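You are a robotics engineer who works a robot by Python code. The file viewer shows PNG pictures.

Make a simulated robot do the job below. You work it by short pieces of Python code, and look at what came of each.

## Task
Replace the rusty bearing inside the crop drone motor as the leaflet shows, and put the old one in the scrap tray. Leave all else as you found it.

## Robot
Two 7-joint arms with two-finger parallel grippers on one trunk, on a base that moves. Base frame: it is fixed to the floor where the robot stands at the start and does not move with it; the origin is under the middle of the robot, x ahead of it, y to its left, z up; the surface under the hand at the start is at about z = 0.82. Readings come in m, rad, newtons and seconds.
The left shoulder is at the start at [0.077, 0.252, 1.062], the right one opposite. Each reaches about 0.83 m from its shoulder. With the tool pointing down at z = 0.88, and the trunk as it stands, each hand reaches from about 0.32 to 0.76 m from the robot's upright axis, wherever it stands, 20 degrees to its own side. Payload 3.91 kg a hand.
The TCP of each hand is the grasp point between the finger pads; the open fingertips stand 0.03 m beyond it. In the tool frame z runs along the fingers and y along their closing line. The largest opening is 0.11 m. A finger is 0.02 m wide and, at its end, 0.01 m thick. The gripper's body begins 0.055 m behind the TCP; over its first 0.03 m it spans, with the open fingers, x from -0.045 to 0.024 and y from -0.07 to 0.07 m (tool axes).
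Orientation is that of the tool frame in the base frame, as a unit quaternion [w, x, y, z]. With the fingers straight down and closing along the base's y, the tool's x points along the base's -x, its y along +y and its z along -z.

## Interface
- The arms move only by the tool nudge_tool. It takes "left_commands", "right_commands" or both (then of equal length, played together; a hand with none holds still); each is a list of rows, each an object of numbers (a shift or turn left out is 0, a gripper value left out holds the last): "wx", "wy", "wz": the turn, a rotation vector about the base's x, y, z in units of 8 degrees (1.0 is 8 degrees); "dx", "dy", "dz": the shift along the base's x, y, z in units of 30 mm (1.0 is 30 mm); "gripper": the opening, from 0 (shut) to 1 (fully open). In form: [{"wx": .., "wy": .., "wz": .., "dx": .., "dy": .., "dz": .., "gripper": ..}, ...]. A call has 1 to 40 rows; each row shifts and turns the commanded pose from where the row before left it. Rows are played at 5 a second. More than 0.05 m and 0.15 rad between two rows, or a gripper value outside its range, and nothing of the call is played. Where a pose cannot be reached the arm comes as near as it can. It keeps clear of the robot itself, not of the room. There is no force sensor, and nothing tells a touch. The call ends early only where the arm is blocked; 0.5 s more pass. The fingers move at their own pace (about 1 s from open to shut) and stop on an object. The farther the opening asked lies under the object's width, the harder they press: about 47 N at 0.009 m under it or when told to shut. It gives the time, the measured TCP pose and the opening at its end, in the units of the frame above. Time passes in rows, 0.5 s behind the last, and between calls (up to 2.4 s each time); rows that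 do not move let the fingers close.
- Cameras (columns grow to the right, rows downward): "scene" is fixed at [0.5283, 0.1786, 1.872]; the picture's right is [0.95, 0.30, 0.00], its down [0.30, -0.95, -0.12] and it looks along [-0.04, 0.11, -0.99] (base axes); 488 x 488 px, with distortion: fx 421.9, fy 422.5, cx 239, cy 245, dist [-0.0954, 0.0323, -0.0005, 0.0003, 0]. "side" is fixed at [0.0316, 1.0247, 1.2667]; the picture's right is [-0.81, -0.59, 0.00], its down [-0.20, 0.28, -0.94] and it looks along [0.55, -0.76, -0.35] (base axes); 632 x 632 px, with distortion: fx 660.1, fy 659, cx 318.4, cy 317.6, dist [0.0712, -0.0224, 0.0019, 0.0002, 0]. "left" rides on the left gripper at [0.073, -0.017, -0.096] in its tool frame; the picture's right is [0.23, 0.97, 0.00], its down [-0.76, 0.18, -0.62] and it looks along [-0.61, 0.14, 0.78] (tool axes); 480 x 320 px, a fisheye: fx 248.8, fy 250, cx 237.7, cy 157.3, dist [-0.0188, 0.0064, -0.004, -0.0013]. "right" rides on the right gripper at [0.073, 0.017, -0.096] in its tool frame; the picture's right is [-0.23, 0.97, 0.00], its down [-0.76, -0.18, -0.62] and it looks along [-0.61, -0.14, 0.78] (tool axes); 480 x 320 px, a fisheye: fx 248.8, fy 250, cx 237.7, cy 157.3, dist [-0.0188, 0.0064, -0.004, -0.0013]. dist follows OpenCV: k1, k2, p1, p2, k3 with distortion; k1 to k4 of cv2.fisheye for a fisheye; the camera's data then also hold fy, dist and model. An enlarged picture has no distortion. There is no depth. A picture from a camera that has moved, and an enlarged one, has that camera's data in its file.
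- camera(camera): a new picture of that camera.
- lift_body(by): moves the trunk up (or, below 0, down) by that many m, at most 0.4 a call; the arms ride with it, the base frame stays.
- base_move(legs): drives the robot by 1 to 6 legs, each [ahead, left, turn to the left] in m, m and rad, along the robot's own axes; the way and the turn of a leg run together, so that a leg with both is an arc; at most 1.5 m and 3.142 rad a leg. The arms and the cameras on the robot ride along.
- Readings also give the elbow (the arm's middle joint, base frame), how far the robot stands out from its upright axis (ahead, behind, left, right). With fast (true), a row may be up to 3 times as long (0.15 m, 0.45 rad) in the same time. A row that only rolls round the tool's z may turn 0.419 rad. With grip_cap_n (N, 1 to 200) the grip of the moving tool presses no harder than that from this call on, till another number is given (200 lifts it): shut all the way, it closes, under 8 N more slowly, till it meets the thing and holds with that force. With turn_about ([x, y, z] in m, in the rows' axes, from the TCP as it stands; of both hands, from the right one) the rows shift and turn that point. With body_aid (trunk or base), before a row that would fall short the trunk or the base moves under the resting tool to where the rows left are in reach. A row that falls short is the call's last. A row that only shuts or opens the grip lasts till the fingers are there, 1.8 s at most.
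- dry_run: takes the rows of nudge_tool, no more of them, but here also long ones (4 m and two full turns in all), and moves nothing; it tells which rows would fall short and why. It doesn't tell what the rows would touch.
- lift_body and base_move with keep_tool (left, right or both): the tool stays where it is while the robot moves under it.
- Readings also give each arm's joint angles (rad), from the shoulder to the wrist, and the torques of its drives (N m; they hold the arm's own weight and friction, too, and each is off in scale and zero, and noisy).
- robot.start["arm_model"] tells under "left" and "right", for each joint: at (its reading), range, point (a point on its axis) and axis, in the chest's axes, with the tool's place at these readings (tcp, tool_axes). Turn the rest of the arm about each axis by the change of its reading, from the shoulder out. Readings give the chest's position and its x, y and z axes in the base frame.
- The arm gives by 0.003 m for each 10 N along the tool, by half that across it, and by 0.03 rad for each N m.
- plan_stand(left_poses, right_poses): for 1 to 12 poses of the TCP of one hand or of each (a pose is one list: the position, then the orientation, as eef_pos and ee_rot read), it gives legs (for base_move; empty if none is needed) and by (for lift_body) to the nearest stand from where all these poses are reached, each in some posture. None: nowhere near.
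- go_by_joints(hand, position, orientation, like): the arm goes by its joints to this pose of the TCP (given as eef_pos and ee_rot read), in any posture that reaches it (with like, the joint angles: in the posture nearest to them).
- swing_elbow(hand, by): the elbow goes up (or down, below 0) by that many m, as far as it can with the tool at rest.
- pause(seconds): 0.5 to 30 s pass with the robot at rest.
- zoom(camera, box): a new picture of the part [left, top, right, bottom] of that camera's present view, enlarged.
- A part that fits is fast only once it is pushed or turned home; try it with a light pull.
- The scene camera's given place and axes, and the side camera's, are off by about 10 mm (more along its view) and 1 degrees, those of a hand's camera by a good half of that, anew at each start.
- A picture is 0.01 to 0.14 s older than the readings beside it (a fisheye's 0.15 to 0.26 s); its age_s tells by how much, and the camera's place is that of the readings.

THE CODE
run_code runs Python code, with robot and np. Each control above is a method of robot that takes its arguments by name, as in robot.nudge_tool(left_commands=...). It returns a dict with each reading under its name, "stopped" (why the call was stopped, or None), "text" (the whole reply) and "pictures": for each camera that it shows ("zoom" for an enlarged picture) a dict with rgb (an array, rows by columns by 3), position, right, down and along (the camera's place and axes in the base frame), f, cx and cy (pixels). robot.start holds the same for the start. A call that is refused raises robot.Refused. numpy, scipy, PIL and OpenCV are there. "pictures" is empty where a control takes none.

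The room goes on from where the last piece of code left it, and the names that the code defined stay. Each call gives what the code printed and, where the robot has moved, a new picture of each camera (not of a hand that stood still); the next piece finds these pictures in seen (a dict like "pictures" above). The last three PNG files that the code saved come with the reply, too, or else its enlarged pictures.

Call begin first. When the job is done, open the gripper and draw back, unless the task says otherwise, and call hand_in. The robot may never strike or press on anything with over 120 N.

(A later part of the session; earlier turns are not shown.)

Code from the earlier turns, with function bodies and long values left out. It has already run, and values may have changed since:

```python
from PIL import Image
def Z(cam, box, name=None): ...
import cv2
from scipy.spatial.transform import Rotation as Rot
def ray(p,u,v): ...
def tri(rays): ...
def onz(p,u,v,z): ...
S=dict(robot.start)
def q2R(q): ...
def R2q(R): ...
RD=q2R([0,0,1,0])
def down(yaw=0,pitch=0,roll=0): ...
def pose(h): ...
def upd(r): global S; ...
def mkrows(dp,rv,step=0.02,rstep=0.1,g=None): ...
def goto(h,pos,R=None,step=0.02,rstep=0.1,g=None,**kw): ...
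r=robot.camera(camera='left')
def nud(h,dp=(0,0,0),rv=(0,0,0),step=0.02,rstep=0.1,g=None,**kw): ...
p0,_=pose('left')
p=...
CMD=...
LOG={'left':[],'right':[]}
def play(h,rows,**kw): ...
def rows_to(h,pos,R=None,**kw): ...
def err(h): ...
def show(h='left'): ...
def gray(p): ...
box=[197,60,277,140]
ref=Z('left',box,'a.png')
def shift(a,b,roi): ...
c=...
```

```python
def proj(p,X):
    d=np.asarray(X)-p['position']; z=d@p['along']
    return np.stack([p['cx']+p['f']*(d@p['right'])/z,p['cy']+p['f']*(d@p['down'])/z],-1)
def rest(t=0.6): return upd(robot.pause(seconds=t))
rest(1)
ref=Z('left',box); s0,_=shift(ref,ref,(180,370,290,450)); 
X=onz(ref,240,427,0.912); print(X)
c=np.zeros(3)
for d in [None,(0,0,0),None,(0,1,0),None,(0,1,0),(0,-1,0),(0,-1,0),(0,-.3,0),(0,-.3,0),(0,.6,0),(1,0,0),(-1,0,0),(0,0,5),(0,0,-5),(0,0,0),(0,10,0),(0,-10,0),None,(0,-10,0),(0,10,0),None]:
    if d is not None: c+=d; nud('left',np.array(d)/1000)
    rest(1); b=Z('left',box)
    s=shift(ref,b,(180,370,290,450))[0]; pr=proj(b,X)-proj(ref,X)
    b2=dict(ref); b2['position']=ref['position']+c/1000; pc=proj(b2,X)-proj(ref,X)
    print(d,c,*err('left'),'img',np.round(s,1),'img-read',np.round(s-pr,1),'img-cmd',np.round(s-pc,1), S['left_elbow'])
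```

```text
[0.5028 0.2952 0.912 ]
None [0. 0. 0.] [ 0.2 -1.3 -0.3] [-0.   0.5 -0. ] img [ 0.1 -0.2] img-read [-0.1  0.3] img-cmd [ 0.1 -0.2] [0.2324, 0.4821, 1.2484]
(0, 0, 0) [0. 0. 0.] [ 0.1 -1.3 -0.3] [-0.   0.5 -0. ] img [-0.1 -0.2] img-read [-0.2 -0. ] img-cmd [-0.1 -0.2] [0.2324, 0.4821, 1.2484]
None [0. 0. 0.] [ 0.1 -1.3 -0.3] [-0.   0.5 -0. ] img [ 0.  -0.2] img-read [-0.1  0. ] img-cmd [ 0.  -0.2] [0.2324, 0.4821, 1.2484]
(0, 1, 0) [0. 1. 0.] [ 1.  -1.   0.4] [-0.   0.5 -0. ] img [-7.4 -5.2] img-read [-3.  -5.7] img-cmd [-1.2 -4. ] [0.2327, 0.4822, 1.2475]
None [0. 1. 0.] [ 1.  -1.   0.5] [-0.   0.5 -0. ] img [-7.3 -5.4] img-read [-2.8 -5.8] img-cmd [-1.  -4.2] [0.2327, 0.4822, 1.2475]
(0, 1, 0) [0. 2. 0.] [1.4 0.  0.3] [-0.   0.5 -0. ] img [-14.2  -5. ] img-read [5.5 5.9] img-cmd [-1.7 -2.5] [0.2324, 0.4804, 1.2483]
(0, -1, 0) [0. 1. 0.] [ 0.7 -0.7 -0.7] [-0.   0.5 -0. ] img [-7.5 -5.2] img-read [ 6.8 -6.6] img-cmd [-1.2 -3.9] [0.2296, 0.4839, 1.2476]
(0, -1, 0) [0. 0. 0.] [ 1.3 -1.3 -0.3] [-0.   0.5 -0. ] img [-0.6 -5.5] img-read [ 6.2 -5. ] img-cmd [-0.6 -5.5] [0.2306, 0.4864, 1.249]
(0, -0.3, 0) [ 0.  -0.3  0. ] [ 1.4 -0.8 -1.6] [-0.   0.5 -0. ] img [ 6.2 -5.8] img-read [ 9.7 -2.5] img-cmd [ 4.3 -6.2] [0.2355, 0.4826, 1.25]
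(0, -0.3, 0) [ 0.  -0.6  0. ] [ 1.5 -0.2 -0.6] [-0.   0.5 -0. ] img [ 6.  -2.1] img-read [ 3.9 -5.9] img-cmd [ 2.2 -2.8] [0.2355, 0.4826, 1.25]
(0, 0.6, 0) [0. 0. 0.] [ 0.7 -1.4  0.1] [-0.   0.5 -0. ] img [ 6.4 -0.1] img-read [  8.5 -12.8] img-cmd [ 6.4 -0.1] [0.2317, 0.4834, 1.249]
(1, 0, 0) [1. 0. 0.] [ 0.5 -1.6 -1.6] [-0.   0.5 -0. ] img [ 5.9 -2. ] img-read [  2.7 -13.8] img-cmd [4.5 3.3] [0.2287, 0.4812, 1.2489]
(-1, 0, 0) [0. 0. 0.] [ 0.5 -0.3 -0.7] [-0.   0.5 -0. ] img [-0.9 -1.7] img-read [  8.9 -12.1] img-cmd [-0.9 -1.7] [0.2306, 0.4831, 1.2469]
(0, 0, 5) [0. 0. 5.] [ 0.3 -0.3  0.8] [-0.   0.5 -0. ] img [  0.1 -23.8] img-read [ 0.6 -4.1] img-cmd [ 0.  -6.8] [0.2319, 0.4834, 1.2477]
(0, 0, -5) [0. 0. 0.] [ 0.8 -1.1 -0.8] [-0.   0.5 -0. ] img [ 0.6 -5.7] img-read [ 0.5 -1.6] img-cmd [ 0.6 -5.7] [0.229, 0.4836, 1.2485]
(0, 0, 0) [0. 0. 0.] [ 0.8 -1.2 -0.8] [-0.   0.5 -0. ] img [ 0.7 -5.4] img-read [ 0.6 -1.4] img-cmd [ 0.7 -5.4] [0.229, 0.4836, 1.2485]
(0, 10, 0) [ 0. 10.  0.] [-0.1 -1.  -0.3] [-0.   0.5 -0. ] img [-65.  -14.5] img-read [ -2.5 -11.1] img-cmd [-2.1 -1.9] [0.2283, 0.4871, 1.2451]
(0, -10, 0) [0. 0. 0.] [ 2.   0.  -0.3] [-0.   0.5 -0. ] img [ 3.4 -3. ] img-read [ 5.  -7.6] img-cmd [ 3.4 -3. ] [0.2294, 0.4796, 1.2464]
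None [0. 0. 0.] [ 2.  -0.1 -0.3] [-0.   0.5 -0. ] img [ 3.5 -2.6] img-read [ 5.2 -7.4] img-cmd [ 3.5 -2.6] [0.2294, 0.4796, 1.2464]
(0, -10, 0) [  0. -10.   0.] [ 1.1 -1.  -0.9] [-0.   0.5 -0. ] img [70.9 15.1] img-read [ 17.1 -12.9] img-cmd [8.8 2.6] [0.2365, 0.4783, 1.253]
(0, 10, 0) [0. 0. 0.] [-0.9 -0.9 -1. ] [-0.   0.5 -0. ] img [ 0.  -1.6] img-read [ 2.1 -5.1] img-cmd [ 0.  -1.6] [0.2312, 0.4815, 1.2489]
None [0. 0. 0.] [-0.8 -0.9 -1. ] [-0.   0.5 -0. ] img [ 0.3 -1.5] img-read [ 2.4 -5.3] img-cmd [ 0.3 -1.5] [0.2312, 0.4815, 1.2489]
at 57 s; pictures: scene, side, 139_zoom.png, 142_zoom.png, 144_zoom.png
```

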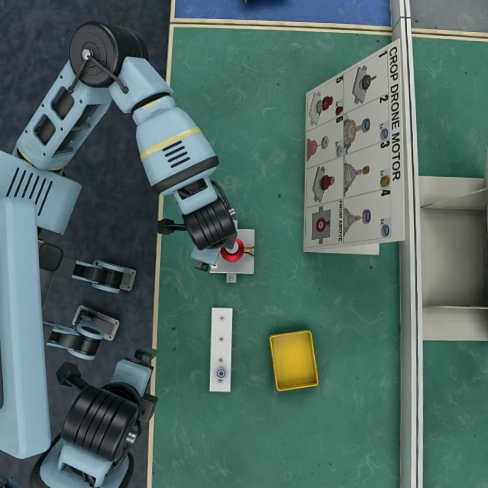

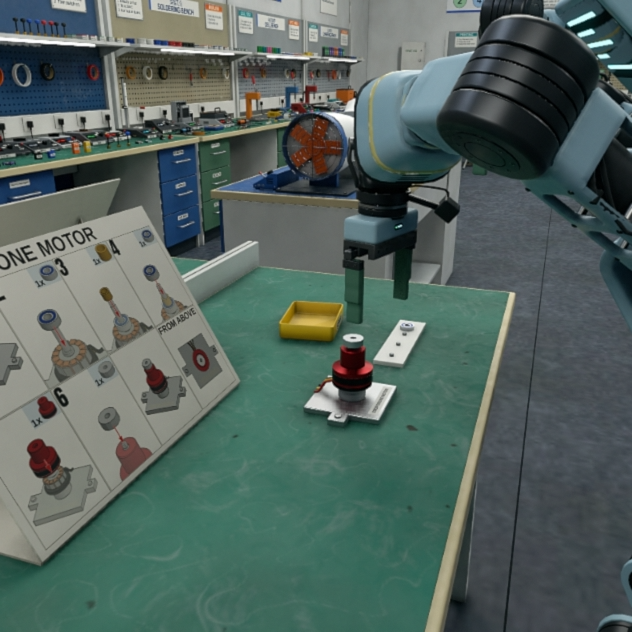

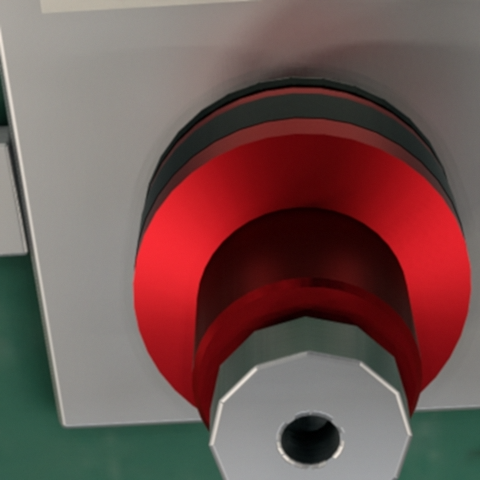

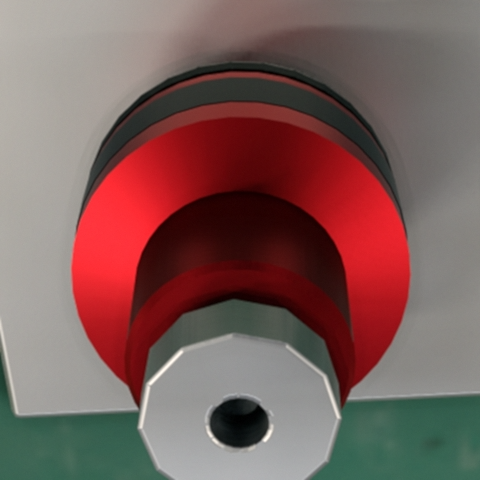

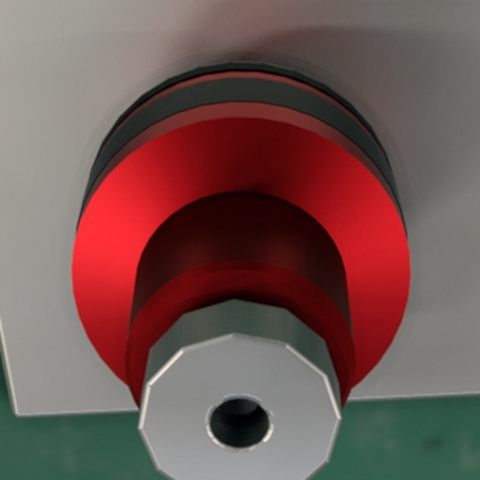

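```python
CMD['left'][0]=CMD['left'][0]+np.array([0.0008,-0.0009,-0.0004])
CMD['left'][1]=Rot.from_rotvec([-0.002,0,0.002])*RD
goto('right',[0.40,-0.28,1.12]); show('right')
VIEWS=[]
def view(h='left',boxes=([160,20,320,180],[20,0,180,160],[300,0,460,160],[160,0,320,100]),t=0.8,keep=True):
    rest(t)
    ps=[Z(h,b) for b in boxes]
    v=dict(h=h,p=CMD[h][0].copy(),R=CMD[h][1],mp=pose(h)[0],mR=pose(h)[1],pics=ps)
    if keep: VIEWS.append(v)
    return v
def sheet(ims,name,cols=3,size=None):
    ims=[Image.fromarray(i['rgb'] if isinstance(i,dict) else i) for i in ims]
    if size: ims=[i.resize((size,size),Image.LANCZOS) for i in ims]
    w=max(i.size[0] for i in ims); h=max(i.size[1] for i in ims)
    o=Image.new('RGB',(w*cols,h*((len(ims)+cols-1)//cols)))
    for k,i in enumerate(ims): o.paste(i,(w*(k%cols),h*(k//cols)))
    o.save(name)
for pos,ypr in [((0.5,0.295,0.995),(0,0,0)),((0.5,0.295,0.995),(55,0,0)),((0.5,0.295,0.995),(110,0,0)),((0.5,0.295,0.995),(-60,0,0)),((0.5,0.295,0.995),(-120,0,0)),((0.5,0.295,0.995),(-180,0,0))]:
    r=goto('left',pos,down(*ypr),rstep=0.14) if abs(ypr[0]-(CMD['left'][1]*RD.inv()).as_euler('ZYX',degrees=True)[0])<175 else None
    view(); show()
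sheet([v['pics'][0] for v in VIEWS],'a.png',3,400)
```

```text
right t 59.9 cmd [ 0.4  -0.28  1.12] ypr [0.   0.11 0.11] err [1.  0.3 0.6] [-0. -2. -0.] w 0.11 
   q [ 2.644  0.983 -1.377  1.946  2.101 -2.011  1.114] tau [ 7.62 -3.29  7.83 -1.88 -0.36 -0.17  0.09]
left t 61.5 cmd [0.5   0.295 0.995] ypr [0. 0. 0.] err [-1.4  0.7  0.3] [ 4.  2. -6.] w 0.1099 
   q [-0.113  2.365  0.73   1.812  2.126 -1.339  0.698] tau [18.94  3.04  7.12 -3.22  0.03  0.09 -0.12]
left t 64.1 cmd [0.5   0.295 0.995] ypr [55.  0.  0.] err [-0.1  0.5  0.8] [ 1.7  5.4 -6.7] w 0.1099 
   q [-0.11   2.379  0.705  1.808  2.142 -1.321  1.646] tau [18.7   3.3   7.38 -3.91 -0.02  0.07 -0.11]
left t 66.6 cmd [0.5   0.295 0.995] ypr [110.   0.   0.] err [1.2 0.5 0.6] [-6.6  4.6 -8.1] w 0.1099 
   q [-0.089  2.393  0.675  1.805  2.168 -1.302  2.588] tau [18.43  3.45  7.02 -3.49 -0.06  0.08 -0.13]
left t 72.2 cmd [0.5   0.295 0.995] ypr [-60.   0.   0.] err [-0.3  1.4  0.5] [ 0.7 -2.7 -0. ] w 0.1099 
   q [-0.349  2.239  1.068  1.815  1.957 -1.517 -0.248] tau [19.13  2.78  7.76 -2.51 -0.05  0.08 -0.11]
left t 75.0 cmd [0.5   0.295 0.995] ypr [-120.    0.    0.] err [0.8 0.9 0.8] [-1.7 -1.  -2.7] w 0.1099 
   q [-0.403  2.222  1.152  1.808  1.932 -1.562 -1.286] tau [19.44  2.72  8.07 -2.43 -0.04  0.07 -0.08]
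left t 77.8 cmd [0.5   0.295 0.995] ypr [-180.    0.    0.] err [0.3 0.9 0.5] [-4.  4. -2.] w 0.1099 
   q [-0.473  2.204  1.236  1.808  1.901 -1.599 -2.321] tau [19.51  2.99  8.19 -2.11 -0.06  0.07 -0.08]
at 78 s; pictures: scene, right, left, side, a.png
```

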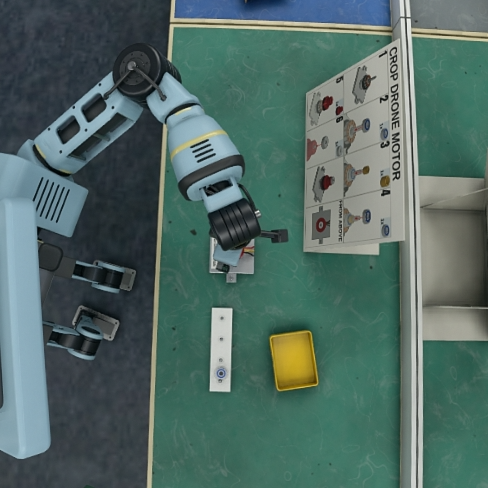

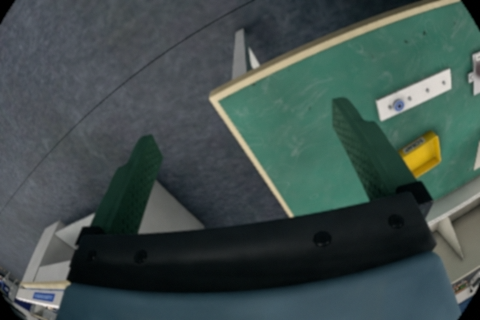

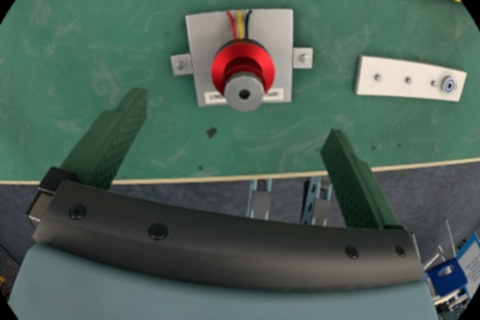

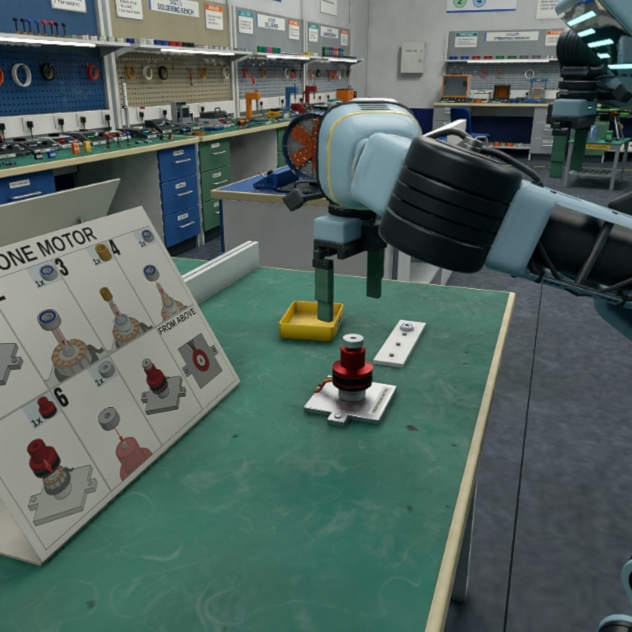

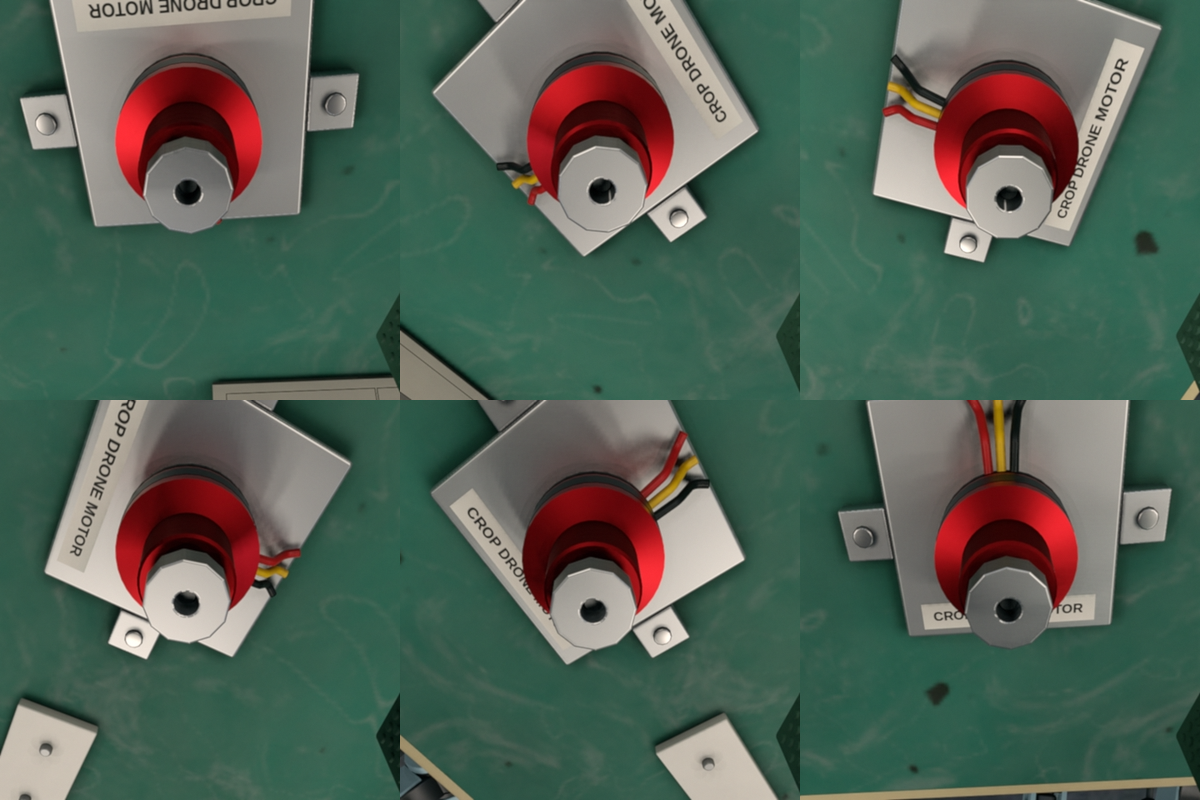

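```python
goto('left',(0.5,0.295,0.995),down(-90),rstep=0.14)
for pos,ypr in [((0.44,0.295,0.96),(0,0,0)),((0.43,0.28,1.0),(0,-20,0)),((0.48,0.22,1.05),(0,10,10)),((0.50,0.14,0.95),(0,0,0)),((0.52,0.10,0.91),(0,0,0)),((0.55,0.02,0.91),(0,0,0)),((0.55,0.02,0.91),(-60,0,0)),((0.55,0.05,0.93),(60,0,0)),((0.60,0.08,0.98),(10,0,0))]:
    r=goto('left',pos,down(*ypr),rstep=0.12)
    view(); show(); print(S['left_elbow'])
sheet([v['pics'][0] for v in VIEWS[6:]],'a.png',3,400)
```

```text
left t 84.5 cmd [0.44  0.295 0.96 ] ypr [0. 0. 0.] err [-0.7 -0.3 -0.7] [ 8. -4. -6.] w 0.1099 
   q [-0.236  2.138  0.92   2.087  1.916 -1.419  0.918] tau [15.69  3.71  7.52 -2.4  -0.06  0.05 -0.14]
[0.2305, 0.5202, 1.1879]
left t 86.2 cmd [0.43 0.28 1.  ] ypr [ -0. -20.   0.] err [-0.9 -1.3 -2.3] [ 4.6 -6.9 -3.2] w 0.1099 
   q [-0.101  2.039  0.974  2.327  1.684 -1.344  1.131] tau [12.51  4.58  6.86 -3.   -0.46  0.21 -0.12]
[0.1978, 0.5381, 1.1878]
left t 88.5 cmd [0.48 0.22 1.05] ypr [ 0. 10. 10.] err [-0.8  0.2  0.9] [ 4.  -1.2 -5.3] w 0.1099 
   q [-0.272  2.559  1.07   1.676  2.183 -1.728  0.888] tau [20.89  1.11  7.03 -3.68  0.02 -0.18 -0.15]
[0.3052, 0.4117, 1.2472]
left t 91.0 cmd [0.5  0.14 0.95] ypr [0. 0. 0.] err [ 2.7  0.6 -0.1] [ 6.  0. -4.] w 0.1099 
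   q [-0.665  2.56   1.353  1.792  1.845 -1.492  1.164] tau [22.87  0.4   7.99 -1.91 -0.01  0.05 -0.12]
[0.354, 0.4092, 1.1596]
left t 92.5 cmd [0.52 0.1  0.91] ypr [0. 0. 0.] err [-14.7  35.9  35.5] [ 6. -0. -4.] w 0.1099 
   q [-0.812  2.56   1.539  1.782  1.745 -1.614  1.196] tau [22.76  0.08  8.58 -1.35  0.    0.05 -0.12]
[0.3668, 0.4089, 1.119]
left t 94.0 cmd [0.55 0.02 0.91] ypr [0. 0. 0.] err [-45.2 116.6  35.4] [ 6.  0. -4.] w 0.1099 
   q [-0.812  2.56   1.538  1.778  1.745 -1.614  1.194] tau [22.83 -0.4   8.55 -1.53 -0.02  0.03 -0.09]
[0.3668, 0.4089, 1.119]
left t 96.9 cmd [0.55 0.02 0.91] ypr [-60.   0.   0.] err [-47.3 114.4  37. ] [ 2.5 -3.7 -0. ] w 0.1099 
   q [-0.766  2.557  1.508  1.791  1.773 -1.595  0.154] tau [22.68  0.02  8.21 -1.24 -0.07  0.03 -0.15]
[0.3621, 0.4102, 1.1211]
left t 101.6 cmd [0.55 0.05 0.93] ypr [60.  0.  0.] err [-48.2 113.9  34.8] [ 5.9  5.7 -2.7] w 0.1099 
   q [-0.604  2.501  1.358  1.798  1.887 -1.538  2.164] tau [21.32  0.97  8.19 -2.18  0.    0.06 -0.12]
[0.3421, 0.4258, 1.1559]
left t 104.5 cmd [0.6  0.08 0.98] ypr [10.  0.  0.] err [-47.5 113.6  34.6] [4.  0.3 1.7] w 0.1099 
   q [-0.611  2.527  1.428  1.546  1.887 -1.669  1.098] tau [23.53  0.68  8.   -1.91 -0.03  0.06 -0.08]
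[0.3441, 0.4216, 1.1677]
at 104 s; pictures: scene, left, side, a.png
```

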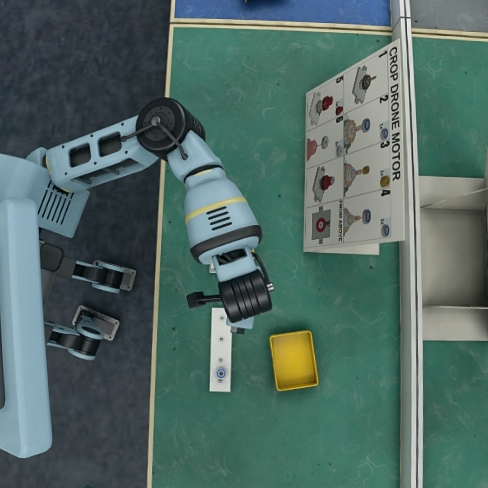

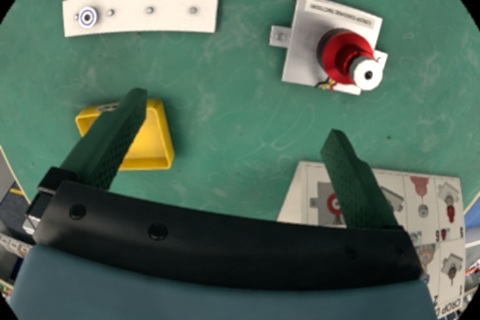

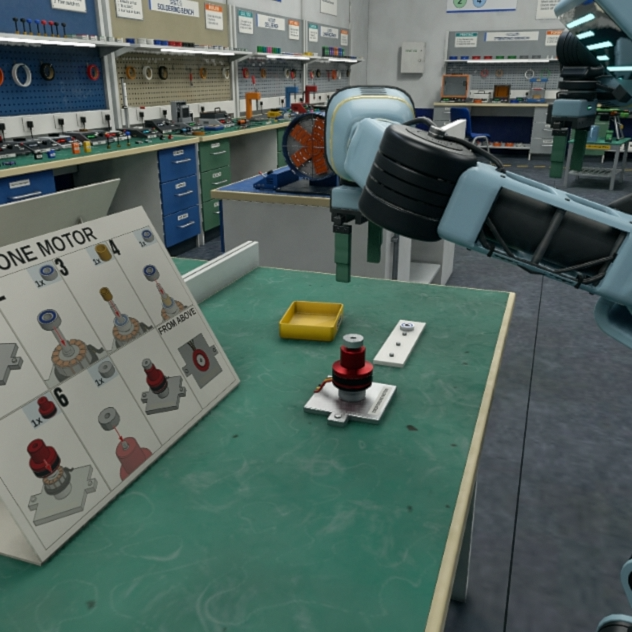

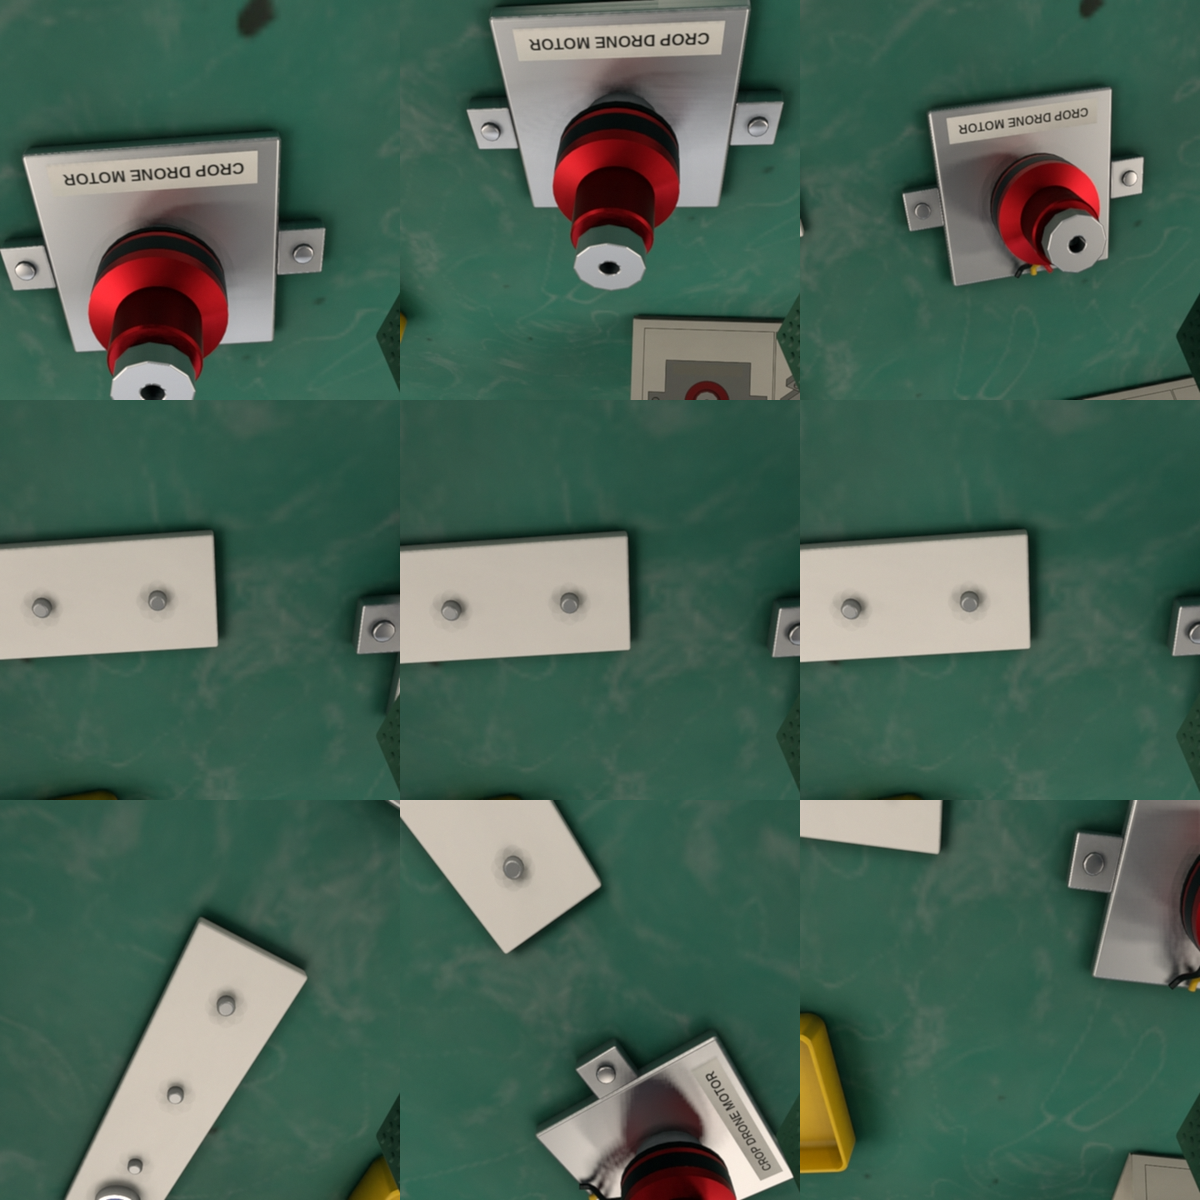

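```python
print(S['text'])
CMD['left'][0]=np.mean([l[2]-l[0] for l in LOG['left'][-3:]],axis=0)+CMD['left'][0]
for v in VIEWS[10:]: v['p']=v['mp'].copy(); v['noisy']=True
class Short(Exception): pass
def play(h,rows,tol=0.006,**kw):
    r=None
    for i in range(0,len(rows),40):
        ch=rows[i:i+40]
        r=upd(robot.nudge_tool(**{h+'_commands':ch},**kw))
        for row in ch:
            CMD[h][0]=CMD[h][0]+0.03*np.array([row.get('dx',0),row.get('dy',0),row.get('dz',0)])
            CMD[h][1]=Rot.from_rotvec(np.radians(8)*np.array([row.get('wx',0),row.get('wy',0),row.get('wz',0)]))*CMD[h][1]
        p,R=pose(h)
        LOG[h].append((CMD[h][0].copy(),CMD[h][1],p,R,np.array(S[h+'_joint torques']),np.array(S[h+'_joint angles'])))
        if r.get('stopped') or 'short' in r['text'] or np.linalg.norm(p-CMD[h][0])>tol or (R*CMD[h][1].inv()).magnitude()>0.06:
            print(r['text']); show(h); raise Short()
    return r
AM=robot.start['arm_model']
def fk(h,q,cp=None,cR=None):
    m=AM[h]; R=np.eye(3); t=np.zeros(3); axs=[];pts=[]
    for i in range(7):
        a=np.array(m['axis'][i]);a=a/np.linalg.norm(a); pt=np.array(m['point'][i])
        axs.append(R@a); pts.append(R@pt+t)
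        Ri=Rot.from_rotvec(a*(q[i]-m['at'][i])).as_matrix()
        t=t+R@(pt-Ri@pt); R=R@Ri
    if cp is None: cp=np.array(S['chest position']); cR=np.array(S['chest axes']).T
    p=cp+cR@(R@np.array(m['tcp'])+t); Rt=cR@R@np.array(m['tool_axes']).T
    axs=np.array(axs)@cR.T; pts=np.array(pts)@cR.T+cp
    J=np.vstack([np.cross(axs,p-pts).T,axs.T])
    return p,Rt,J,pts
p,Rt,J,pts=fk('left',S['left_joint angles']); print(p,Rt,pts[3])
print(robot.dry_run(left_commands=rows_to('left',(0.56,-0.01,0.86),down(0),step=0.05))['text'])
print(robot.plan_stand(left_poses=[list(p)+R2q(down(0)) for p in [(0.5,0.295,0.88),(0.5,0.295,1.02),(0.56,-0.02,0.85),(0.53,0.12,0.85),(0.72,0.05,0.88)]])['text'])
```

```text
time: 104.5
left_eef_pos: [0.5525, 0.1936, 1.0146]
left_ee_rot: [0.0, -0.088, 0.996, 0.002]
left_width: 0.1099
left_joint angles: [-0.611, 2.527, 1.428, 1.546, 1.887, -1.669, 1.098]
left_joint torques: [23.53, 0.68, 8.0, -1.91, -0.03, 0.06, -0.08]
left_elbow: [0.3441, 0.4216, 1.1677]
right_eef_pos: [0.3995, -0.2804, 1.1203]
right_ee_rot: [-0.001, 0.0, 1.0, 0.001]
right_width: 0.11
right_joint angles: [2.653, 0.981, -1.391, 1.946, 2.103, -2.004, 1.112]
right_joint torques: [8.03, -2.89, 7.51, -1.8, -0.4, -0.15, -0.04]
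right_elbow: [0.2575, -0.5124, 1.1665]
trunk travel left (down, up): [-0.325, 0.19]
robot x, y, heading: [0.0031, 0.0013, -0.002]
stands out: [0.604, 0.312, 0.491, 0.583]
chest position: [0.0609, -0.0006, 1.0719]
chest axes: [[0.8445, 0.0, -0.5355], [0.0, 1.0, 0.0], [0.5355, 0.0, 0.8445]]
[0.5529 0.1937 1.0171] [[-0.9847 -0.1739  0.0004]
 [-0.1739  0.9848  0.0033]
 [-0.001   0.0031 -0.9999]] [0.3462 0.4191 1.1683]
left hand would fall short: row 1, 2, 3, 4, 5, 6 (row 1: joint 2 at its end (1 is at the shoulder); short by 0.017 m and 0.017 rad; another posture of the arm reaches the last pose; with body_aid the robot looks for a place from which the rows are in reach)
legs: [[0.15, -0.075, 0.0]]
by: 0.0
at 104 s; pictures: scene, side
```

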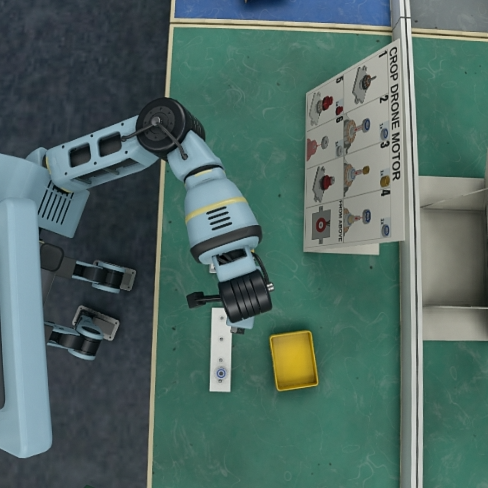

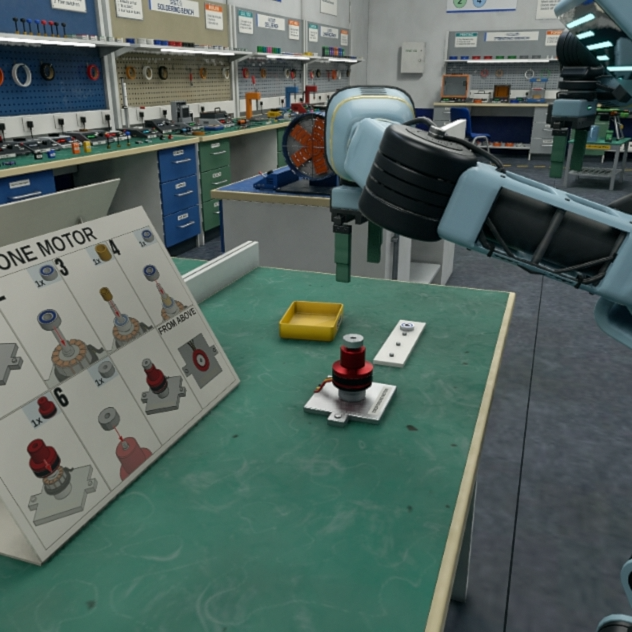

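```python
from scipy.optimize import least_squares
def ik(h,pos,R,q0,cp=None,cR=None,wm=0.003):
    lo,hi=np.array(AM[h]['range']).T; mid=(lo+hi)/2; hw=(hi-lo)/2
    Rm=R.as_matrix()
    def f(q):
        p,Rt,J,pts=fk(h,q,cp,cR)
        return np.r_[(p-pos)*10,Rot.from_matrix(Rt@Rm.T).as_rotvec(),wm*((q-mid)/hw)**3]
    s=least_squares(f,np.clip(q0,lo+1e-3,hi-1e-3),bounds=(lo,hi),max_nfev=100)
    return s.x,np.linalg.norm(s.fun[:6]),np.min(np.minimum(s.x-lo,hi-s.x))
cp=np.array(S['chest position']); cR=np.array(S['chest axes']).T
for off in [(0,0,0),(0,-0.1,0),(0.05,-0.12,0)]:
    print('base',off)
    for pos in [(0.5,0.295,0.89),(0.5,0.295,1.02),(0.53,0.12,0.85),(0.56,-0.01,0.85),(0.56,-0.01,0.95),(0.69,0.06,0.87)]:
        q,e,m=ik('left',np.array(pos),down(0),np.array([2.3,0.7,-1.3,1.7,2.0,-1.6,1.0]),cp+off,cR)
        print(pos,np.round(q,2),round(e,4),round(m,2),fk('left',q,cp+off,cR)[3][3])
```

```text
base (0, 0, 0)
(0.5, 0.295, 0.89) [ 2.18  1.   -1.57  1.89  1.6  -1.6   0.89] 0.0 0.41 [0.2833 0.5147 1.0701]
(0.5, 0.295, 1.02) [ 2.46  0.94 -1.56  1.78  1.82 -1.8   0.87] 0.0 0.21 [0.2856 0.5032 1.1324]
(0.53, 0.12, 0.85) [ 2.15  0.52 -1.65  1.68  1.57 -1.5   1.17] 0.0 0.51 [0.3818 0.39   1.0619]
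(0.56, -0.01, 0.85) [ 2.13  0.12 -1.63  1.28  1.59 -1.51  1.17] 0.0 0.5 [0.4118 0.2602 1.0585]
(0.56, -0.01, 0.95) [ 2.32  0.11 -1.61  1.25  1.75 -1.61  1.14] 0.0 0.39 [0.4064 0.2572 1.1215]
(0.69, 0.06, 0.87) [ 2.11 -0.15 -1.4   0.32  1.4  -1.6   0.47] 0.0001 0.25 [0.4023 0.1721 1.0568]
base (0, -0.1, 0)
(0.5, 0.295, 0.89) [ 2.12  1.18 -1.5   1.8   1.58 -1.63  0.62] 0.0 0.38 [0.2323 0.4477 1.0611]
(0.5, 0.295, 1.02) [ 2.44  1.11 -1.53  1.69  1.75 -1.87  0.6 ] 0.0 0.14 [0.2428 0.4369 1.1151]
(0.53, 0.12, 0.85) [ 2.12  0.77 -1.62  1.76  1.55 -1.52  1.  ] 0.0 0.49 [0.3379 0.3611 1.0563]
(0.56, -0.01, 0.85) [ 2.14  0.39 -1.64  1.5   1.58 -1.5   1.11] 0.0 0.51 [0.3967 0.2512 1.0608]
(0.56, -0.01, 0.95) [ 2.33  0.38 -1.62  1.47  1.75 -1.61  1.09] 0.0 0.39 [0.3918 0.2483 1.1217]
(0.69, 0.06, 0.87) [ 2.12  0.2  -1.54  0.73  1.54 -1.58  0.53] 0.0 0.43 [0.4097 0.1894 1.0576]
base (0.05, -0.12, 0)
(0.5, 0.295, 0.89) [ 2.03  1.34 -1.39  1.96  1.58 -1.65  0.62] 0.0 0.36 [0.2332 0.4484 1.0554]
(0.5, 0.295, 1.02) [ 2.4   1.26 -1.43  1.85  1.77 -1.92  0.63] 0.0 0.09 [0.2509 0.4397 1.0989]
(0.53, 0.12, 0.85) [ 2.11  0.91 -1.6   1.98  1.53 -1.53  1.07] 0.0 0.48 [0.3564 0.3749 1.0539]
(0.56, -0.01, 0.85) [ 2.15  0.52 -1.65  1.76  1.57 -1.49  1.24] 0.0 0.51 [0.4318 0.2699 1.0633]
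(0.56, -0.01, 0.95) [ 2.34  0.51 -1.61  1.73  1.76 -1.61  1.22] 0.0 0.4 [0.4264 0.2678 1.1232]
(0.69, 0.06, 0.87) [ 2.15  0.43 -1.6   1.17  1.59 -1.55  0.74] 0.0 0.46 [0.4423 0.2442 1.0651]
at 104 s; pictures: none, as the robot has not moved
```

```python
goto('left',(0.48,0.30,1.06),down(0))
goto('left',(0.30,0.42,1.04),down(0)); show()
q,e,m=ik('left',np.array((0.30,0.42,1.04)),down(0),np.array([2.3,1.3,-1.3,1.7,2.0,-1.6,1.0])); print(q,e,m)
q0=np.array(S['left_joint angles'])
for s in np.linspace(0,1,11):
    p,Rt,J,pts=fk('left',q0+(q-q0)*s); print(p,pts[3],pts[5])
```

```text
left t 110.4 cmd [0.3  0.42 1.04] ypr [0. 0. 0.] err [1.6 2.2 1.4] [ 0. -4.  4.] w 0.1099 
   q [ 1.244  1.847 -0.199  2.258  2.061 -1.801  0.627] tau [ 4.91  6.6   6.85 -2.88  0.04 -0.04 -0.12]
[ 1.1137  2.0887 -0.2205  2.2723  2.1504 -1.5659  0.4985] 3.6496452455273478e-06 0.24096033619722412
[0.3019 0.4234 1.0432] [0.0457 0.5743 1.1488] [0.3012 0.4229 1.2332]
[0.3013 0.4231 1.0427] [0.042  0.5721 1.1552] [0.3009 0.4229 1.2327]
[0.3009 0.4228 1.0423] [0.0386 0.5698 1.1617] [0.3007 0.4229 1.2323]
[0.3005 0.4225 1.042 ] [0.0353 0.5673 1.1683] [0.3005 0.4228 1.232 ]
[0.3002 0.4222 1.0416] [0.0322 0.5647 1.1749] [0.3003 0.4226 1.2316]
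[0.3    0.4218 1.0413] [0.0293 0.5618 1.1815] [0.3002 0.4223 1.2313]
[0.2998 0.4215 1.041 ] [0.0266 0.5588 1.1882] [0.3001 0.422  1.231 ]
[0.2997 0.4211 1.0407] [0.0242 0.5555 1.1949] [0.3    0.4216 1.2307]
[0.2998 0.4208 1.0405] [0.0219 0.5522 1.2016] [0.3    0.4211 1.2305]
[0.2998 0.4204 1.0402] [0.0199 0.5486 1.2083] [0.3    0.4206 1.2302]
[0.3  0.42 1.04] [0.018  0.5449 1.2151] [0.3  0.42 1.23]
at 110 s; pictures: scene, left, side
```

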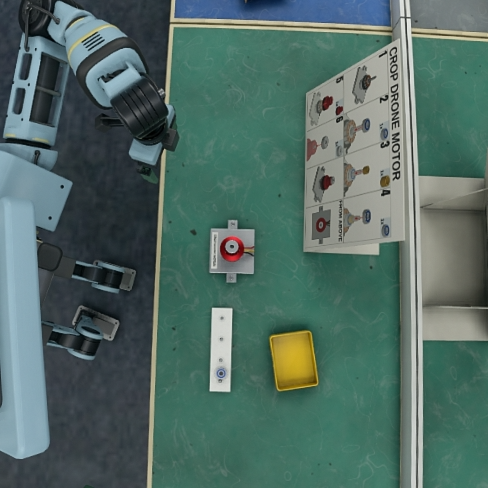

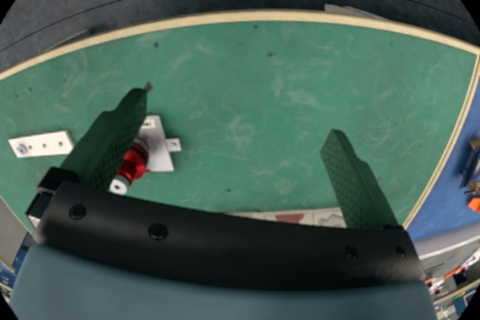

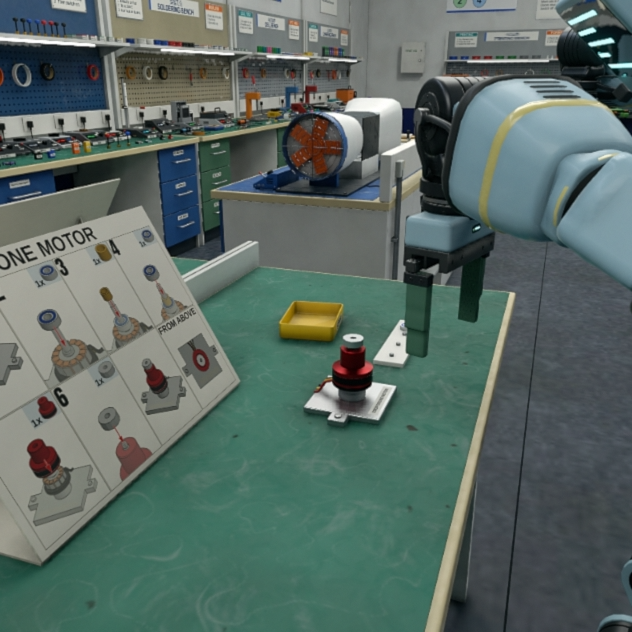

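```python
r=upd(robot.base_move(legs=[[0.04,-0.11,0.0]])); print(r['text'])
tp=np.array((0.44,0.29,1.02))
q,e,m=ik('left',tp,down(0),np.array([2.3,1.1,-1.5,1.8,1.8,-1.8,0.8])); print(q,e,m)
q0=np.array(S['left_joint angles'])
for s in np.linspace(0,1,7):
    p,Rt,J,pts=fk('left',q0+(q-q0)*s); print(p,pts[3],pts[5])
```

```text
time: 112.6
left_eef_pos: [0.3433, 0.3101, 1.0419]
left_ee_rot: [0.002, 0.002, 1.0, 0.002]
left_width: 0.1099
left_joint angles: [1.237, 1.845, -0.188, 2.258, 2.063, -1.803, 0.63]
left_joint torques: [6.15, 6.99, 6.41, -2.84, -0.05, 0.12, -0.11]
left_elbow: [0.0869, 0.4642, 1.1501]
right_eef_pos: [0.4386, -0.3934, 1.1212]
right_ee_rot: [0.0, 0.003, 1.0, 0.0]
right_width: 0.11
right_joint angles: [2.646, 0.984, -1.395, 1.953, 2.098, -1.998, 1.11]
right_joint torques: [7.67, -2.26, 7.59, -1.75, -0.33, -0.17, 0.01]
right_elbow: [0.2913, -0.6254, 1.1705]
trunk travel left (down, up): [-0.326, 0.188]
robot x, y, heading: [0.0405, -0.1105, -0.003]
stands out: [0.45, 0.311, 0.651, 0.584]
chest position: [0.0991, -0.1118, 1.0742]
chest axes: [[0.8464, -0.0049, -0.5326], [0.0057, 1.0, -0.0002], [0.5326, -0.0028, 0.8464]]
[ 2.3255  1.3662 -1.3087  2.0479  1.8259 -1.9489  0.7416] 1.0341535246607208e-05 0.05823247385876007
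[0.3439 0.3089 1.0433] [0.0893 0.4622 1.148 ] [0.3431 0.3085 1.2332]
[0.3539 0.316  1.0322] [0.0971 0.4689 1.1196] [0.3512 0.3265 1.2218]
[0.3678 0.317  1.022 ] [0.1131 0.4726 1.0966] [0.3647 0.3352 1.2111]
[0.3846 0.313  1.0146] [0.1351 0.4733 1.0811] [0.3823 0.3347 1.2034]
[0.4032 0.3058 1.0114] [0.1608 0.4713 1.0744] [0.4022 0.3258 1.2004]
[0.4221 0.2974 1.0131] [0.1873 0.4666 1.0773] [0.4221 0.3102 1.2026]
[0.44 0.29 1.02] [0.2119 0.4596 1.0895] [0.44 0.29 1.21]
at 113 s; pictures: scene, right, left, side
```

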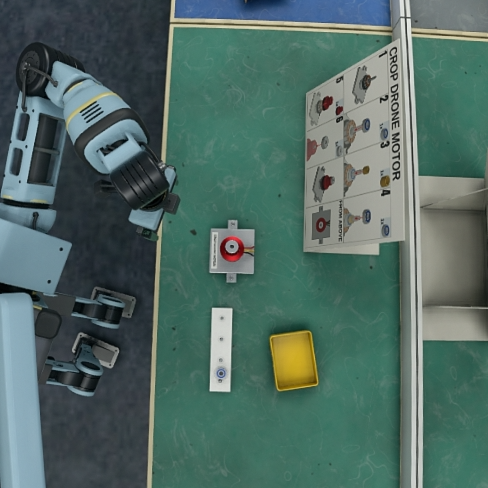

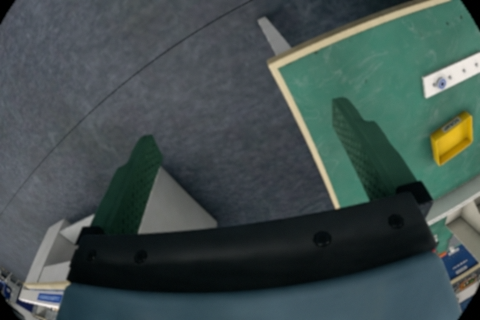

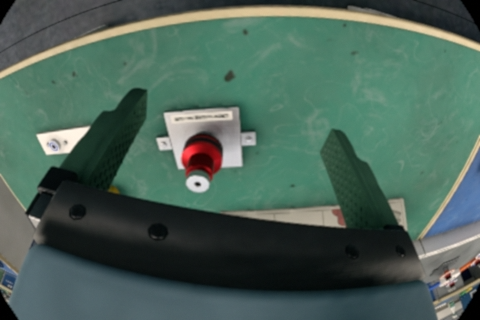

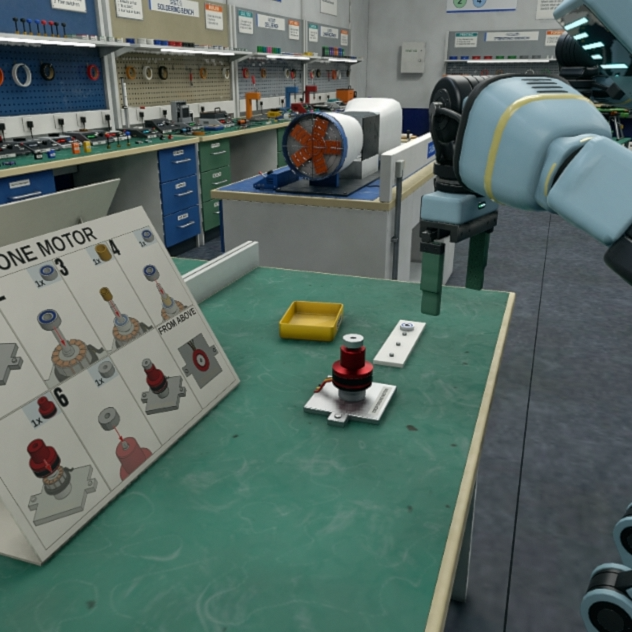

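```python
r=upd(robot.lift_body(by=0.07)); print(r['text'])
for pos in [(0.44,0.29,1.05),(0.5,0.295,0.88),(0.5,0.295,1.02),(0.53,0.12,0.85),(0.56,-0.01,0.85),(0.56,-0.01,0.98),(0.72,0.06,0.87)]:
    q,e,m=ik('left',np.array(pos),down(0),np.array([2.3,0.9,-1.5,1.7,1.8,-1.6,1.0]))
    print(pos,np.round(q,2),round(e,4),round(m,2),fk('left',q)[3][3])
```

```text
time: 114.0
left_eef_pos: [0.344, 0.3094, 1.1114]
left_ee_rot: [0.0, 0.001, 1.0, 0.002]
left_width: 0.1099
left_joint angles: [0.988, 1.937, -0.11, 2.227, 2.084, -1.698, 0.576]
left_joint torques: [5.3, 7.22, 6.79, -2.68, 0.11, 0.14, -0.06]
left_elbow: [0.0766, 0.4527, 1.2498]
right_eef_pos: [0.4395, -0.3928, 1.1901]
right_ee_rot: [-0.001, 0.003, 1.0, -0.001]
right_width: 0.11
right_joint angles: [2.524, 0.963, -1.374, 1.913, 2.068, -2.011, 1.091]
right_joint torques: [8.84, -2.68, 7.71, -1.69, -0.26, -0.23, 0.04]
right_elbow: [0.2879, -0.6208, 1.2387]
trunk travel left (down, up): [-0.396, 0.118]
robot x, y, heading: [0.0406, -0.1106, -0.003]
stands out: [0.451, 0.292, 0.643, 0.58]
chest position: [0.0867, -0.112, 1.142]
chest axes: [[0.8899, -0.0051, -0.4561], [0.0057, 1.0, -0.0001], [0.4561, -0.0025, 0.8899]]
(0.44, 0.29, 1.05) [ 2.18  1.38 -1.38  2.06  1.75 -1.85  0.71] 0.0 0.16 [0.1983 0.4605 1.1514]
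(0.5, 0.295, 0.88) [ 1.78  1.26 -1.44  1.87  1.46 -1.48  0.62] 0.0 0.53 [0.2334 0.4473 1.1024]
(0.5, 0.295, 1.02) [ 2.18  1.26 -1.51  1.86  1.67 -1.75  0.62] 0.0 0.26 [0.2371 0.4465 1.1531]
(0.53, 0.12, 0.85) [ 1.86  0.83 -1.62  1.85  1.4  -1.43  1.03] 0.0 0.57 [0.3485 0.3652 1.0873]
(0.56, -0.01, 0.85) [ 1.91  0.46 -1.67  1.61  1.44 -1.42  1.17] 0.0 0.58 [0.4153 0.2583 1.0888]
(0.56, -0.01, 0.98) [ 2.19  0.47 -1.66  1.65  1.7  -1.54  1.17] 0.0 0.47 [0.414  0.262  1.1755]
(0.72, 0.06, 0.87) [ 1.9   0.2  -1.49  0.68  1.44 -1.49  0.48] 0.0 0.51 [0.435  0.1756 1.0874]
at 114 s; pictures: scene, right, left, side
```

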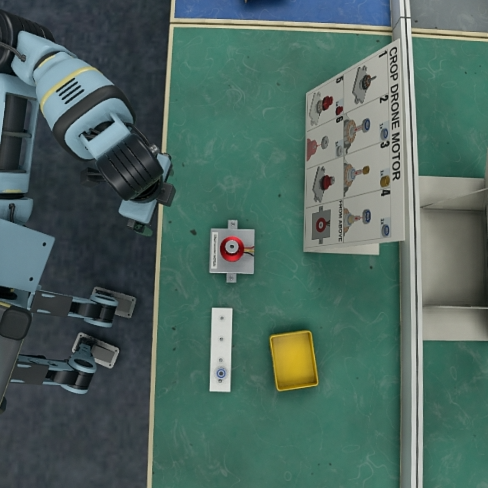

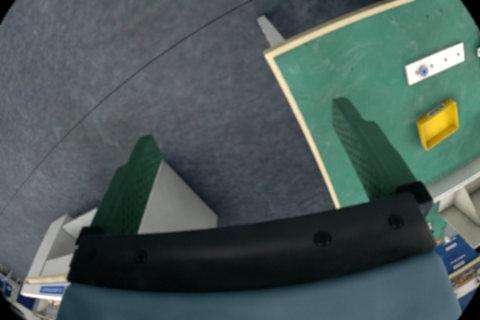

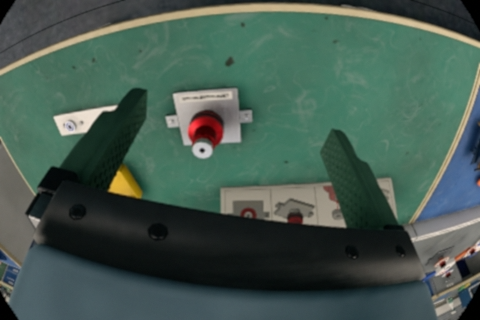

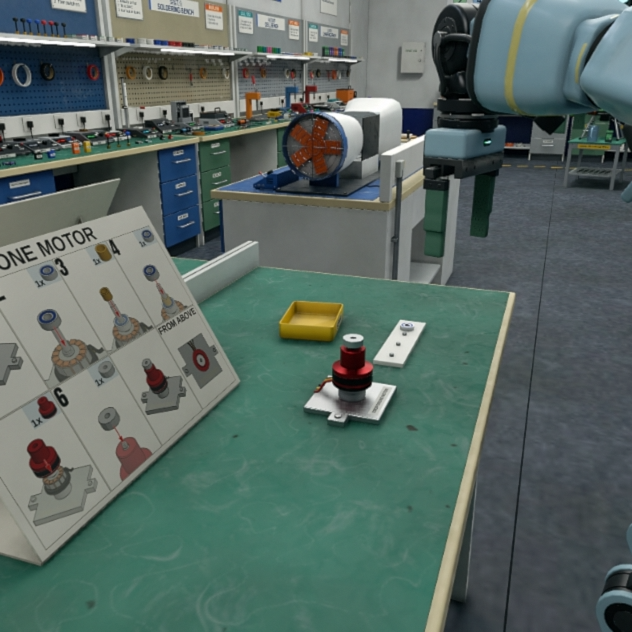

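```python
tp=np.array((0.44,0.28,1.06))
q,e,m=ik('left',tp,down(0),np.array([2.2,1.3,-1.4,2.0,1.75,-1.8,0.7]))
r=upd(robot.go_by_joints(hand='left',position=list(map(float,tp)),orientation=[0,0,1,0],like=list(map(float,q)))); print(r['text'])
CMD['left']=[tp.copy(),down(0)]; CMD['right']=list(pose('right'))
rest(); show()
OLDV=VIEWS; VIEWS=[]; LOG['left']=[]
goto('left',(0.5,0.295,0.995),down(0)); view(); show()
print(robot.dry_run(left_commands=rows_to('left',(0.55,0.02,0.95),down(0),step=0.05))['text'])
```

```text
time: 117.3
left_eef_pos: [0.44, 0.2805, 1.0602]
left_ee_rot: [0.002, 0.0, 1.0, -0.001]
left_width: 0.1099
left_joint angles: [2.04, 1.344, -1.227, 2.068, 1.745, -1.876, 0.757]
left_joint torques: [12.61, -0.63, 7.9, -1.12, 0.0, 0.03, -0.18]
left_elbow: [0.2087, 0.4562, 1.1541]
right_eef_pos: [0.439, -0.3915, 1.1905]
right_ee_rot: [0.0, 0.003, 1.0, 0.0]
right_width: 0.11
right_joint angles: [2.494, 0.97, -1.374, 1.925, 2.054, -1.998, 1.089]
right_joint torques: [8.2, -2.47, 8.44, -1.56, -0.35, -0.2, -0.01]
right_elbow: [0.2873, -0.6204, 1.2413]
trunk travel left (down, up): [-0.396, 0.118]
robot x, y, heading: [0.0405, -0.1106, -0.003]
stands out: [0.451, 0.289, 0.641, 0.581]
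chest position: [0.0839, -0.1103, 1.1501]
chest axes: [[0.8956, -0.0051, -0.4448], [0.0057, 1.0, 0.0], [0.4447, -0.0025, 0.8957]]
left t 117.9 cmd [0.44 0.28 1.06] ypr [0. 0. 0.] err [0.1 0.4 0.2] [-4. -4.  0.] w 0.1099 
   q [ 2.04   1.344 -1.225  2.066  1.745 -1.876  0.757] tau [12.88 -0.18  7.57 -0.88  0.    0.07 -0.11]
left t 120.1 cmd [0.5   0.295 0.995] ypr [0. 0. 0.] err [-0.2  1.4  0.6] [-4. -4.  0.] w 0.1099 
   q [ 1.932  1.257 -1.276  1.88   1.593 -1.756  0.627] tau [16.08  0.13  8.29 -0.1  -0.01  0.04 -0.09]
every row is in reach
at 120 s; pictures: scene, left, side, 255_zoom.png, 256_zoom.png, 257_zoom.png
```

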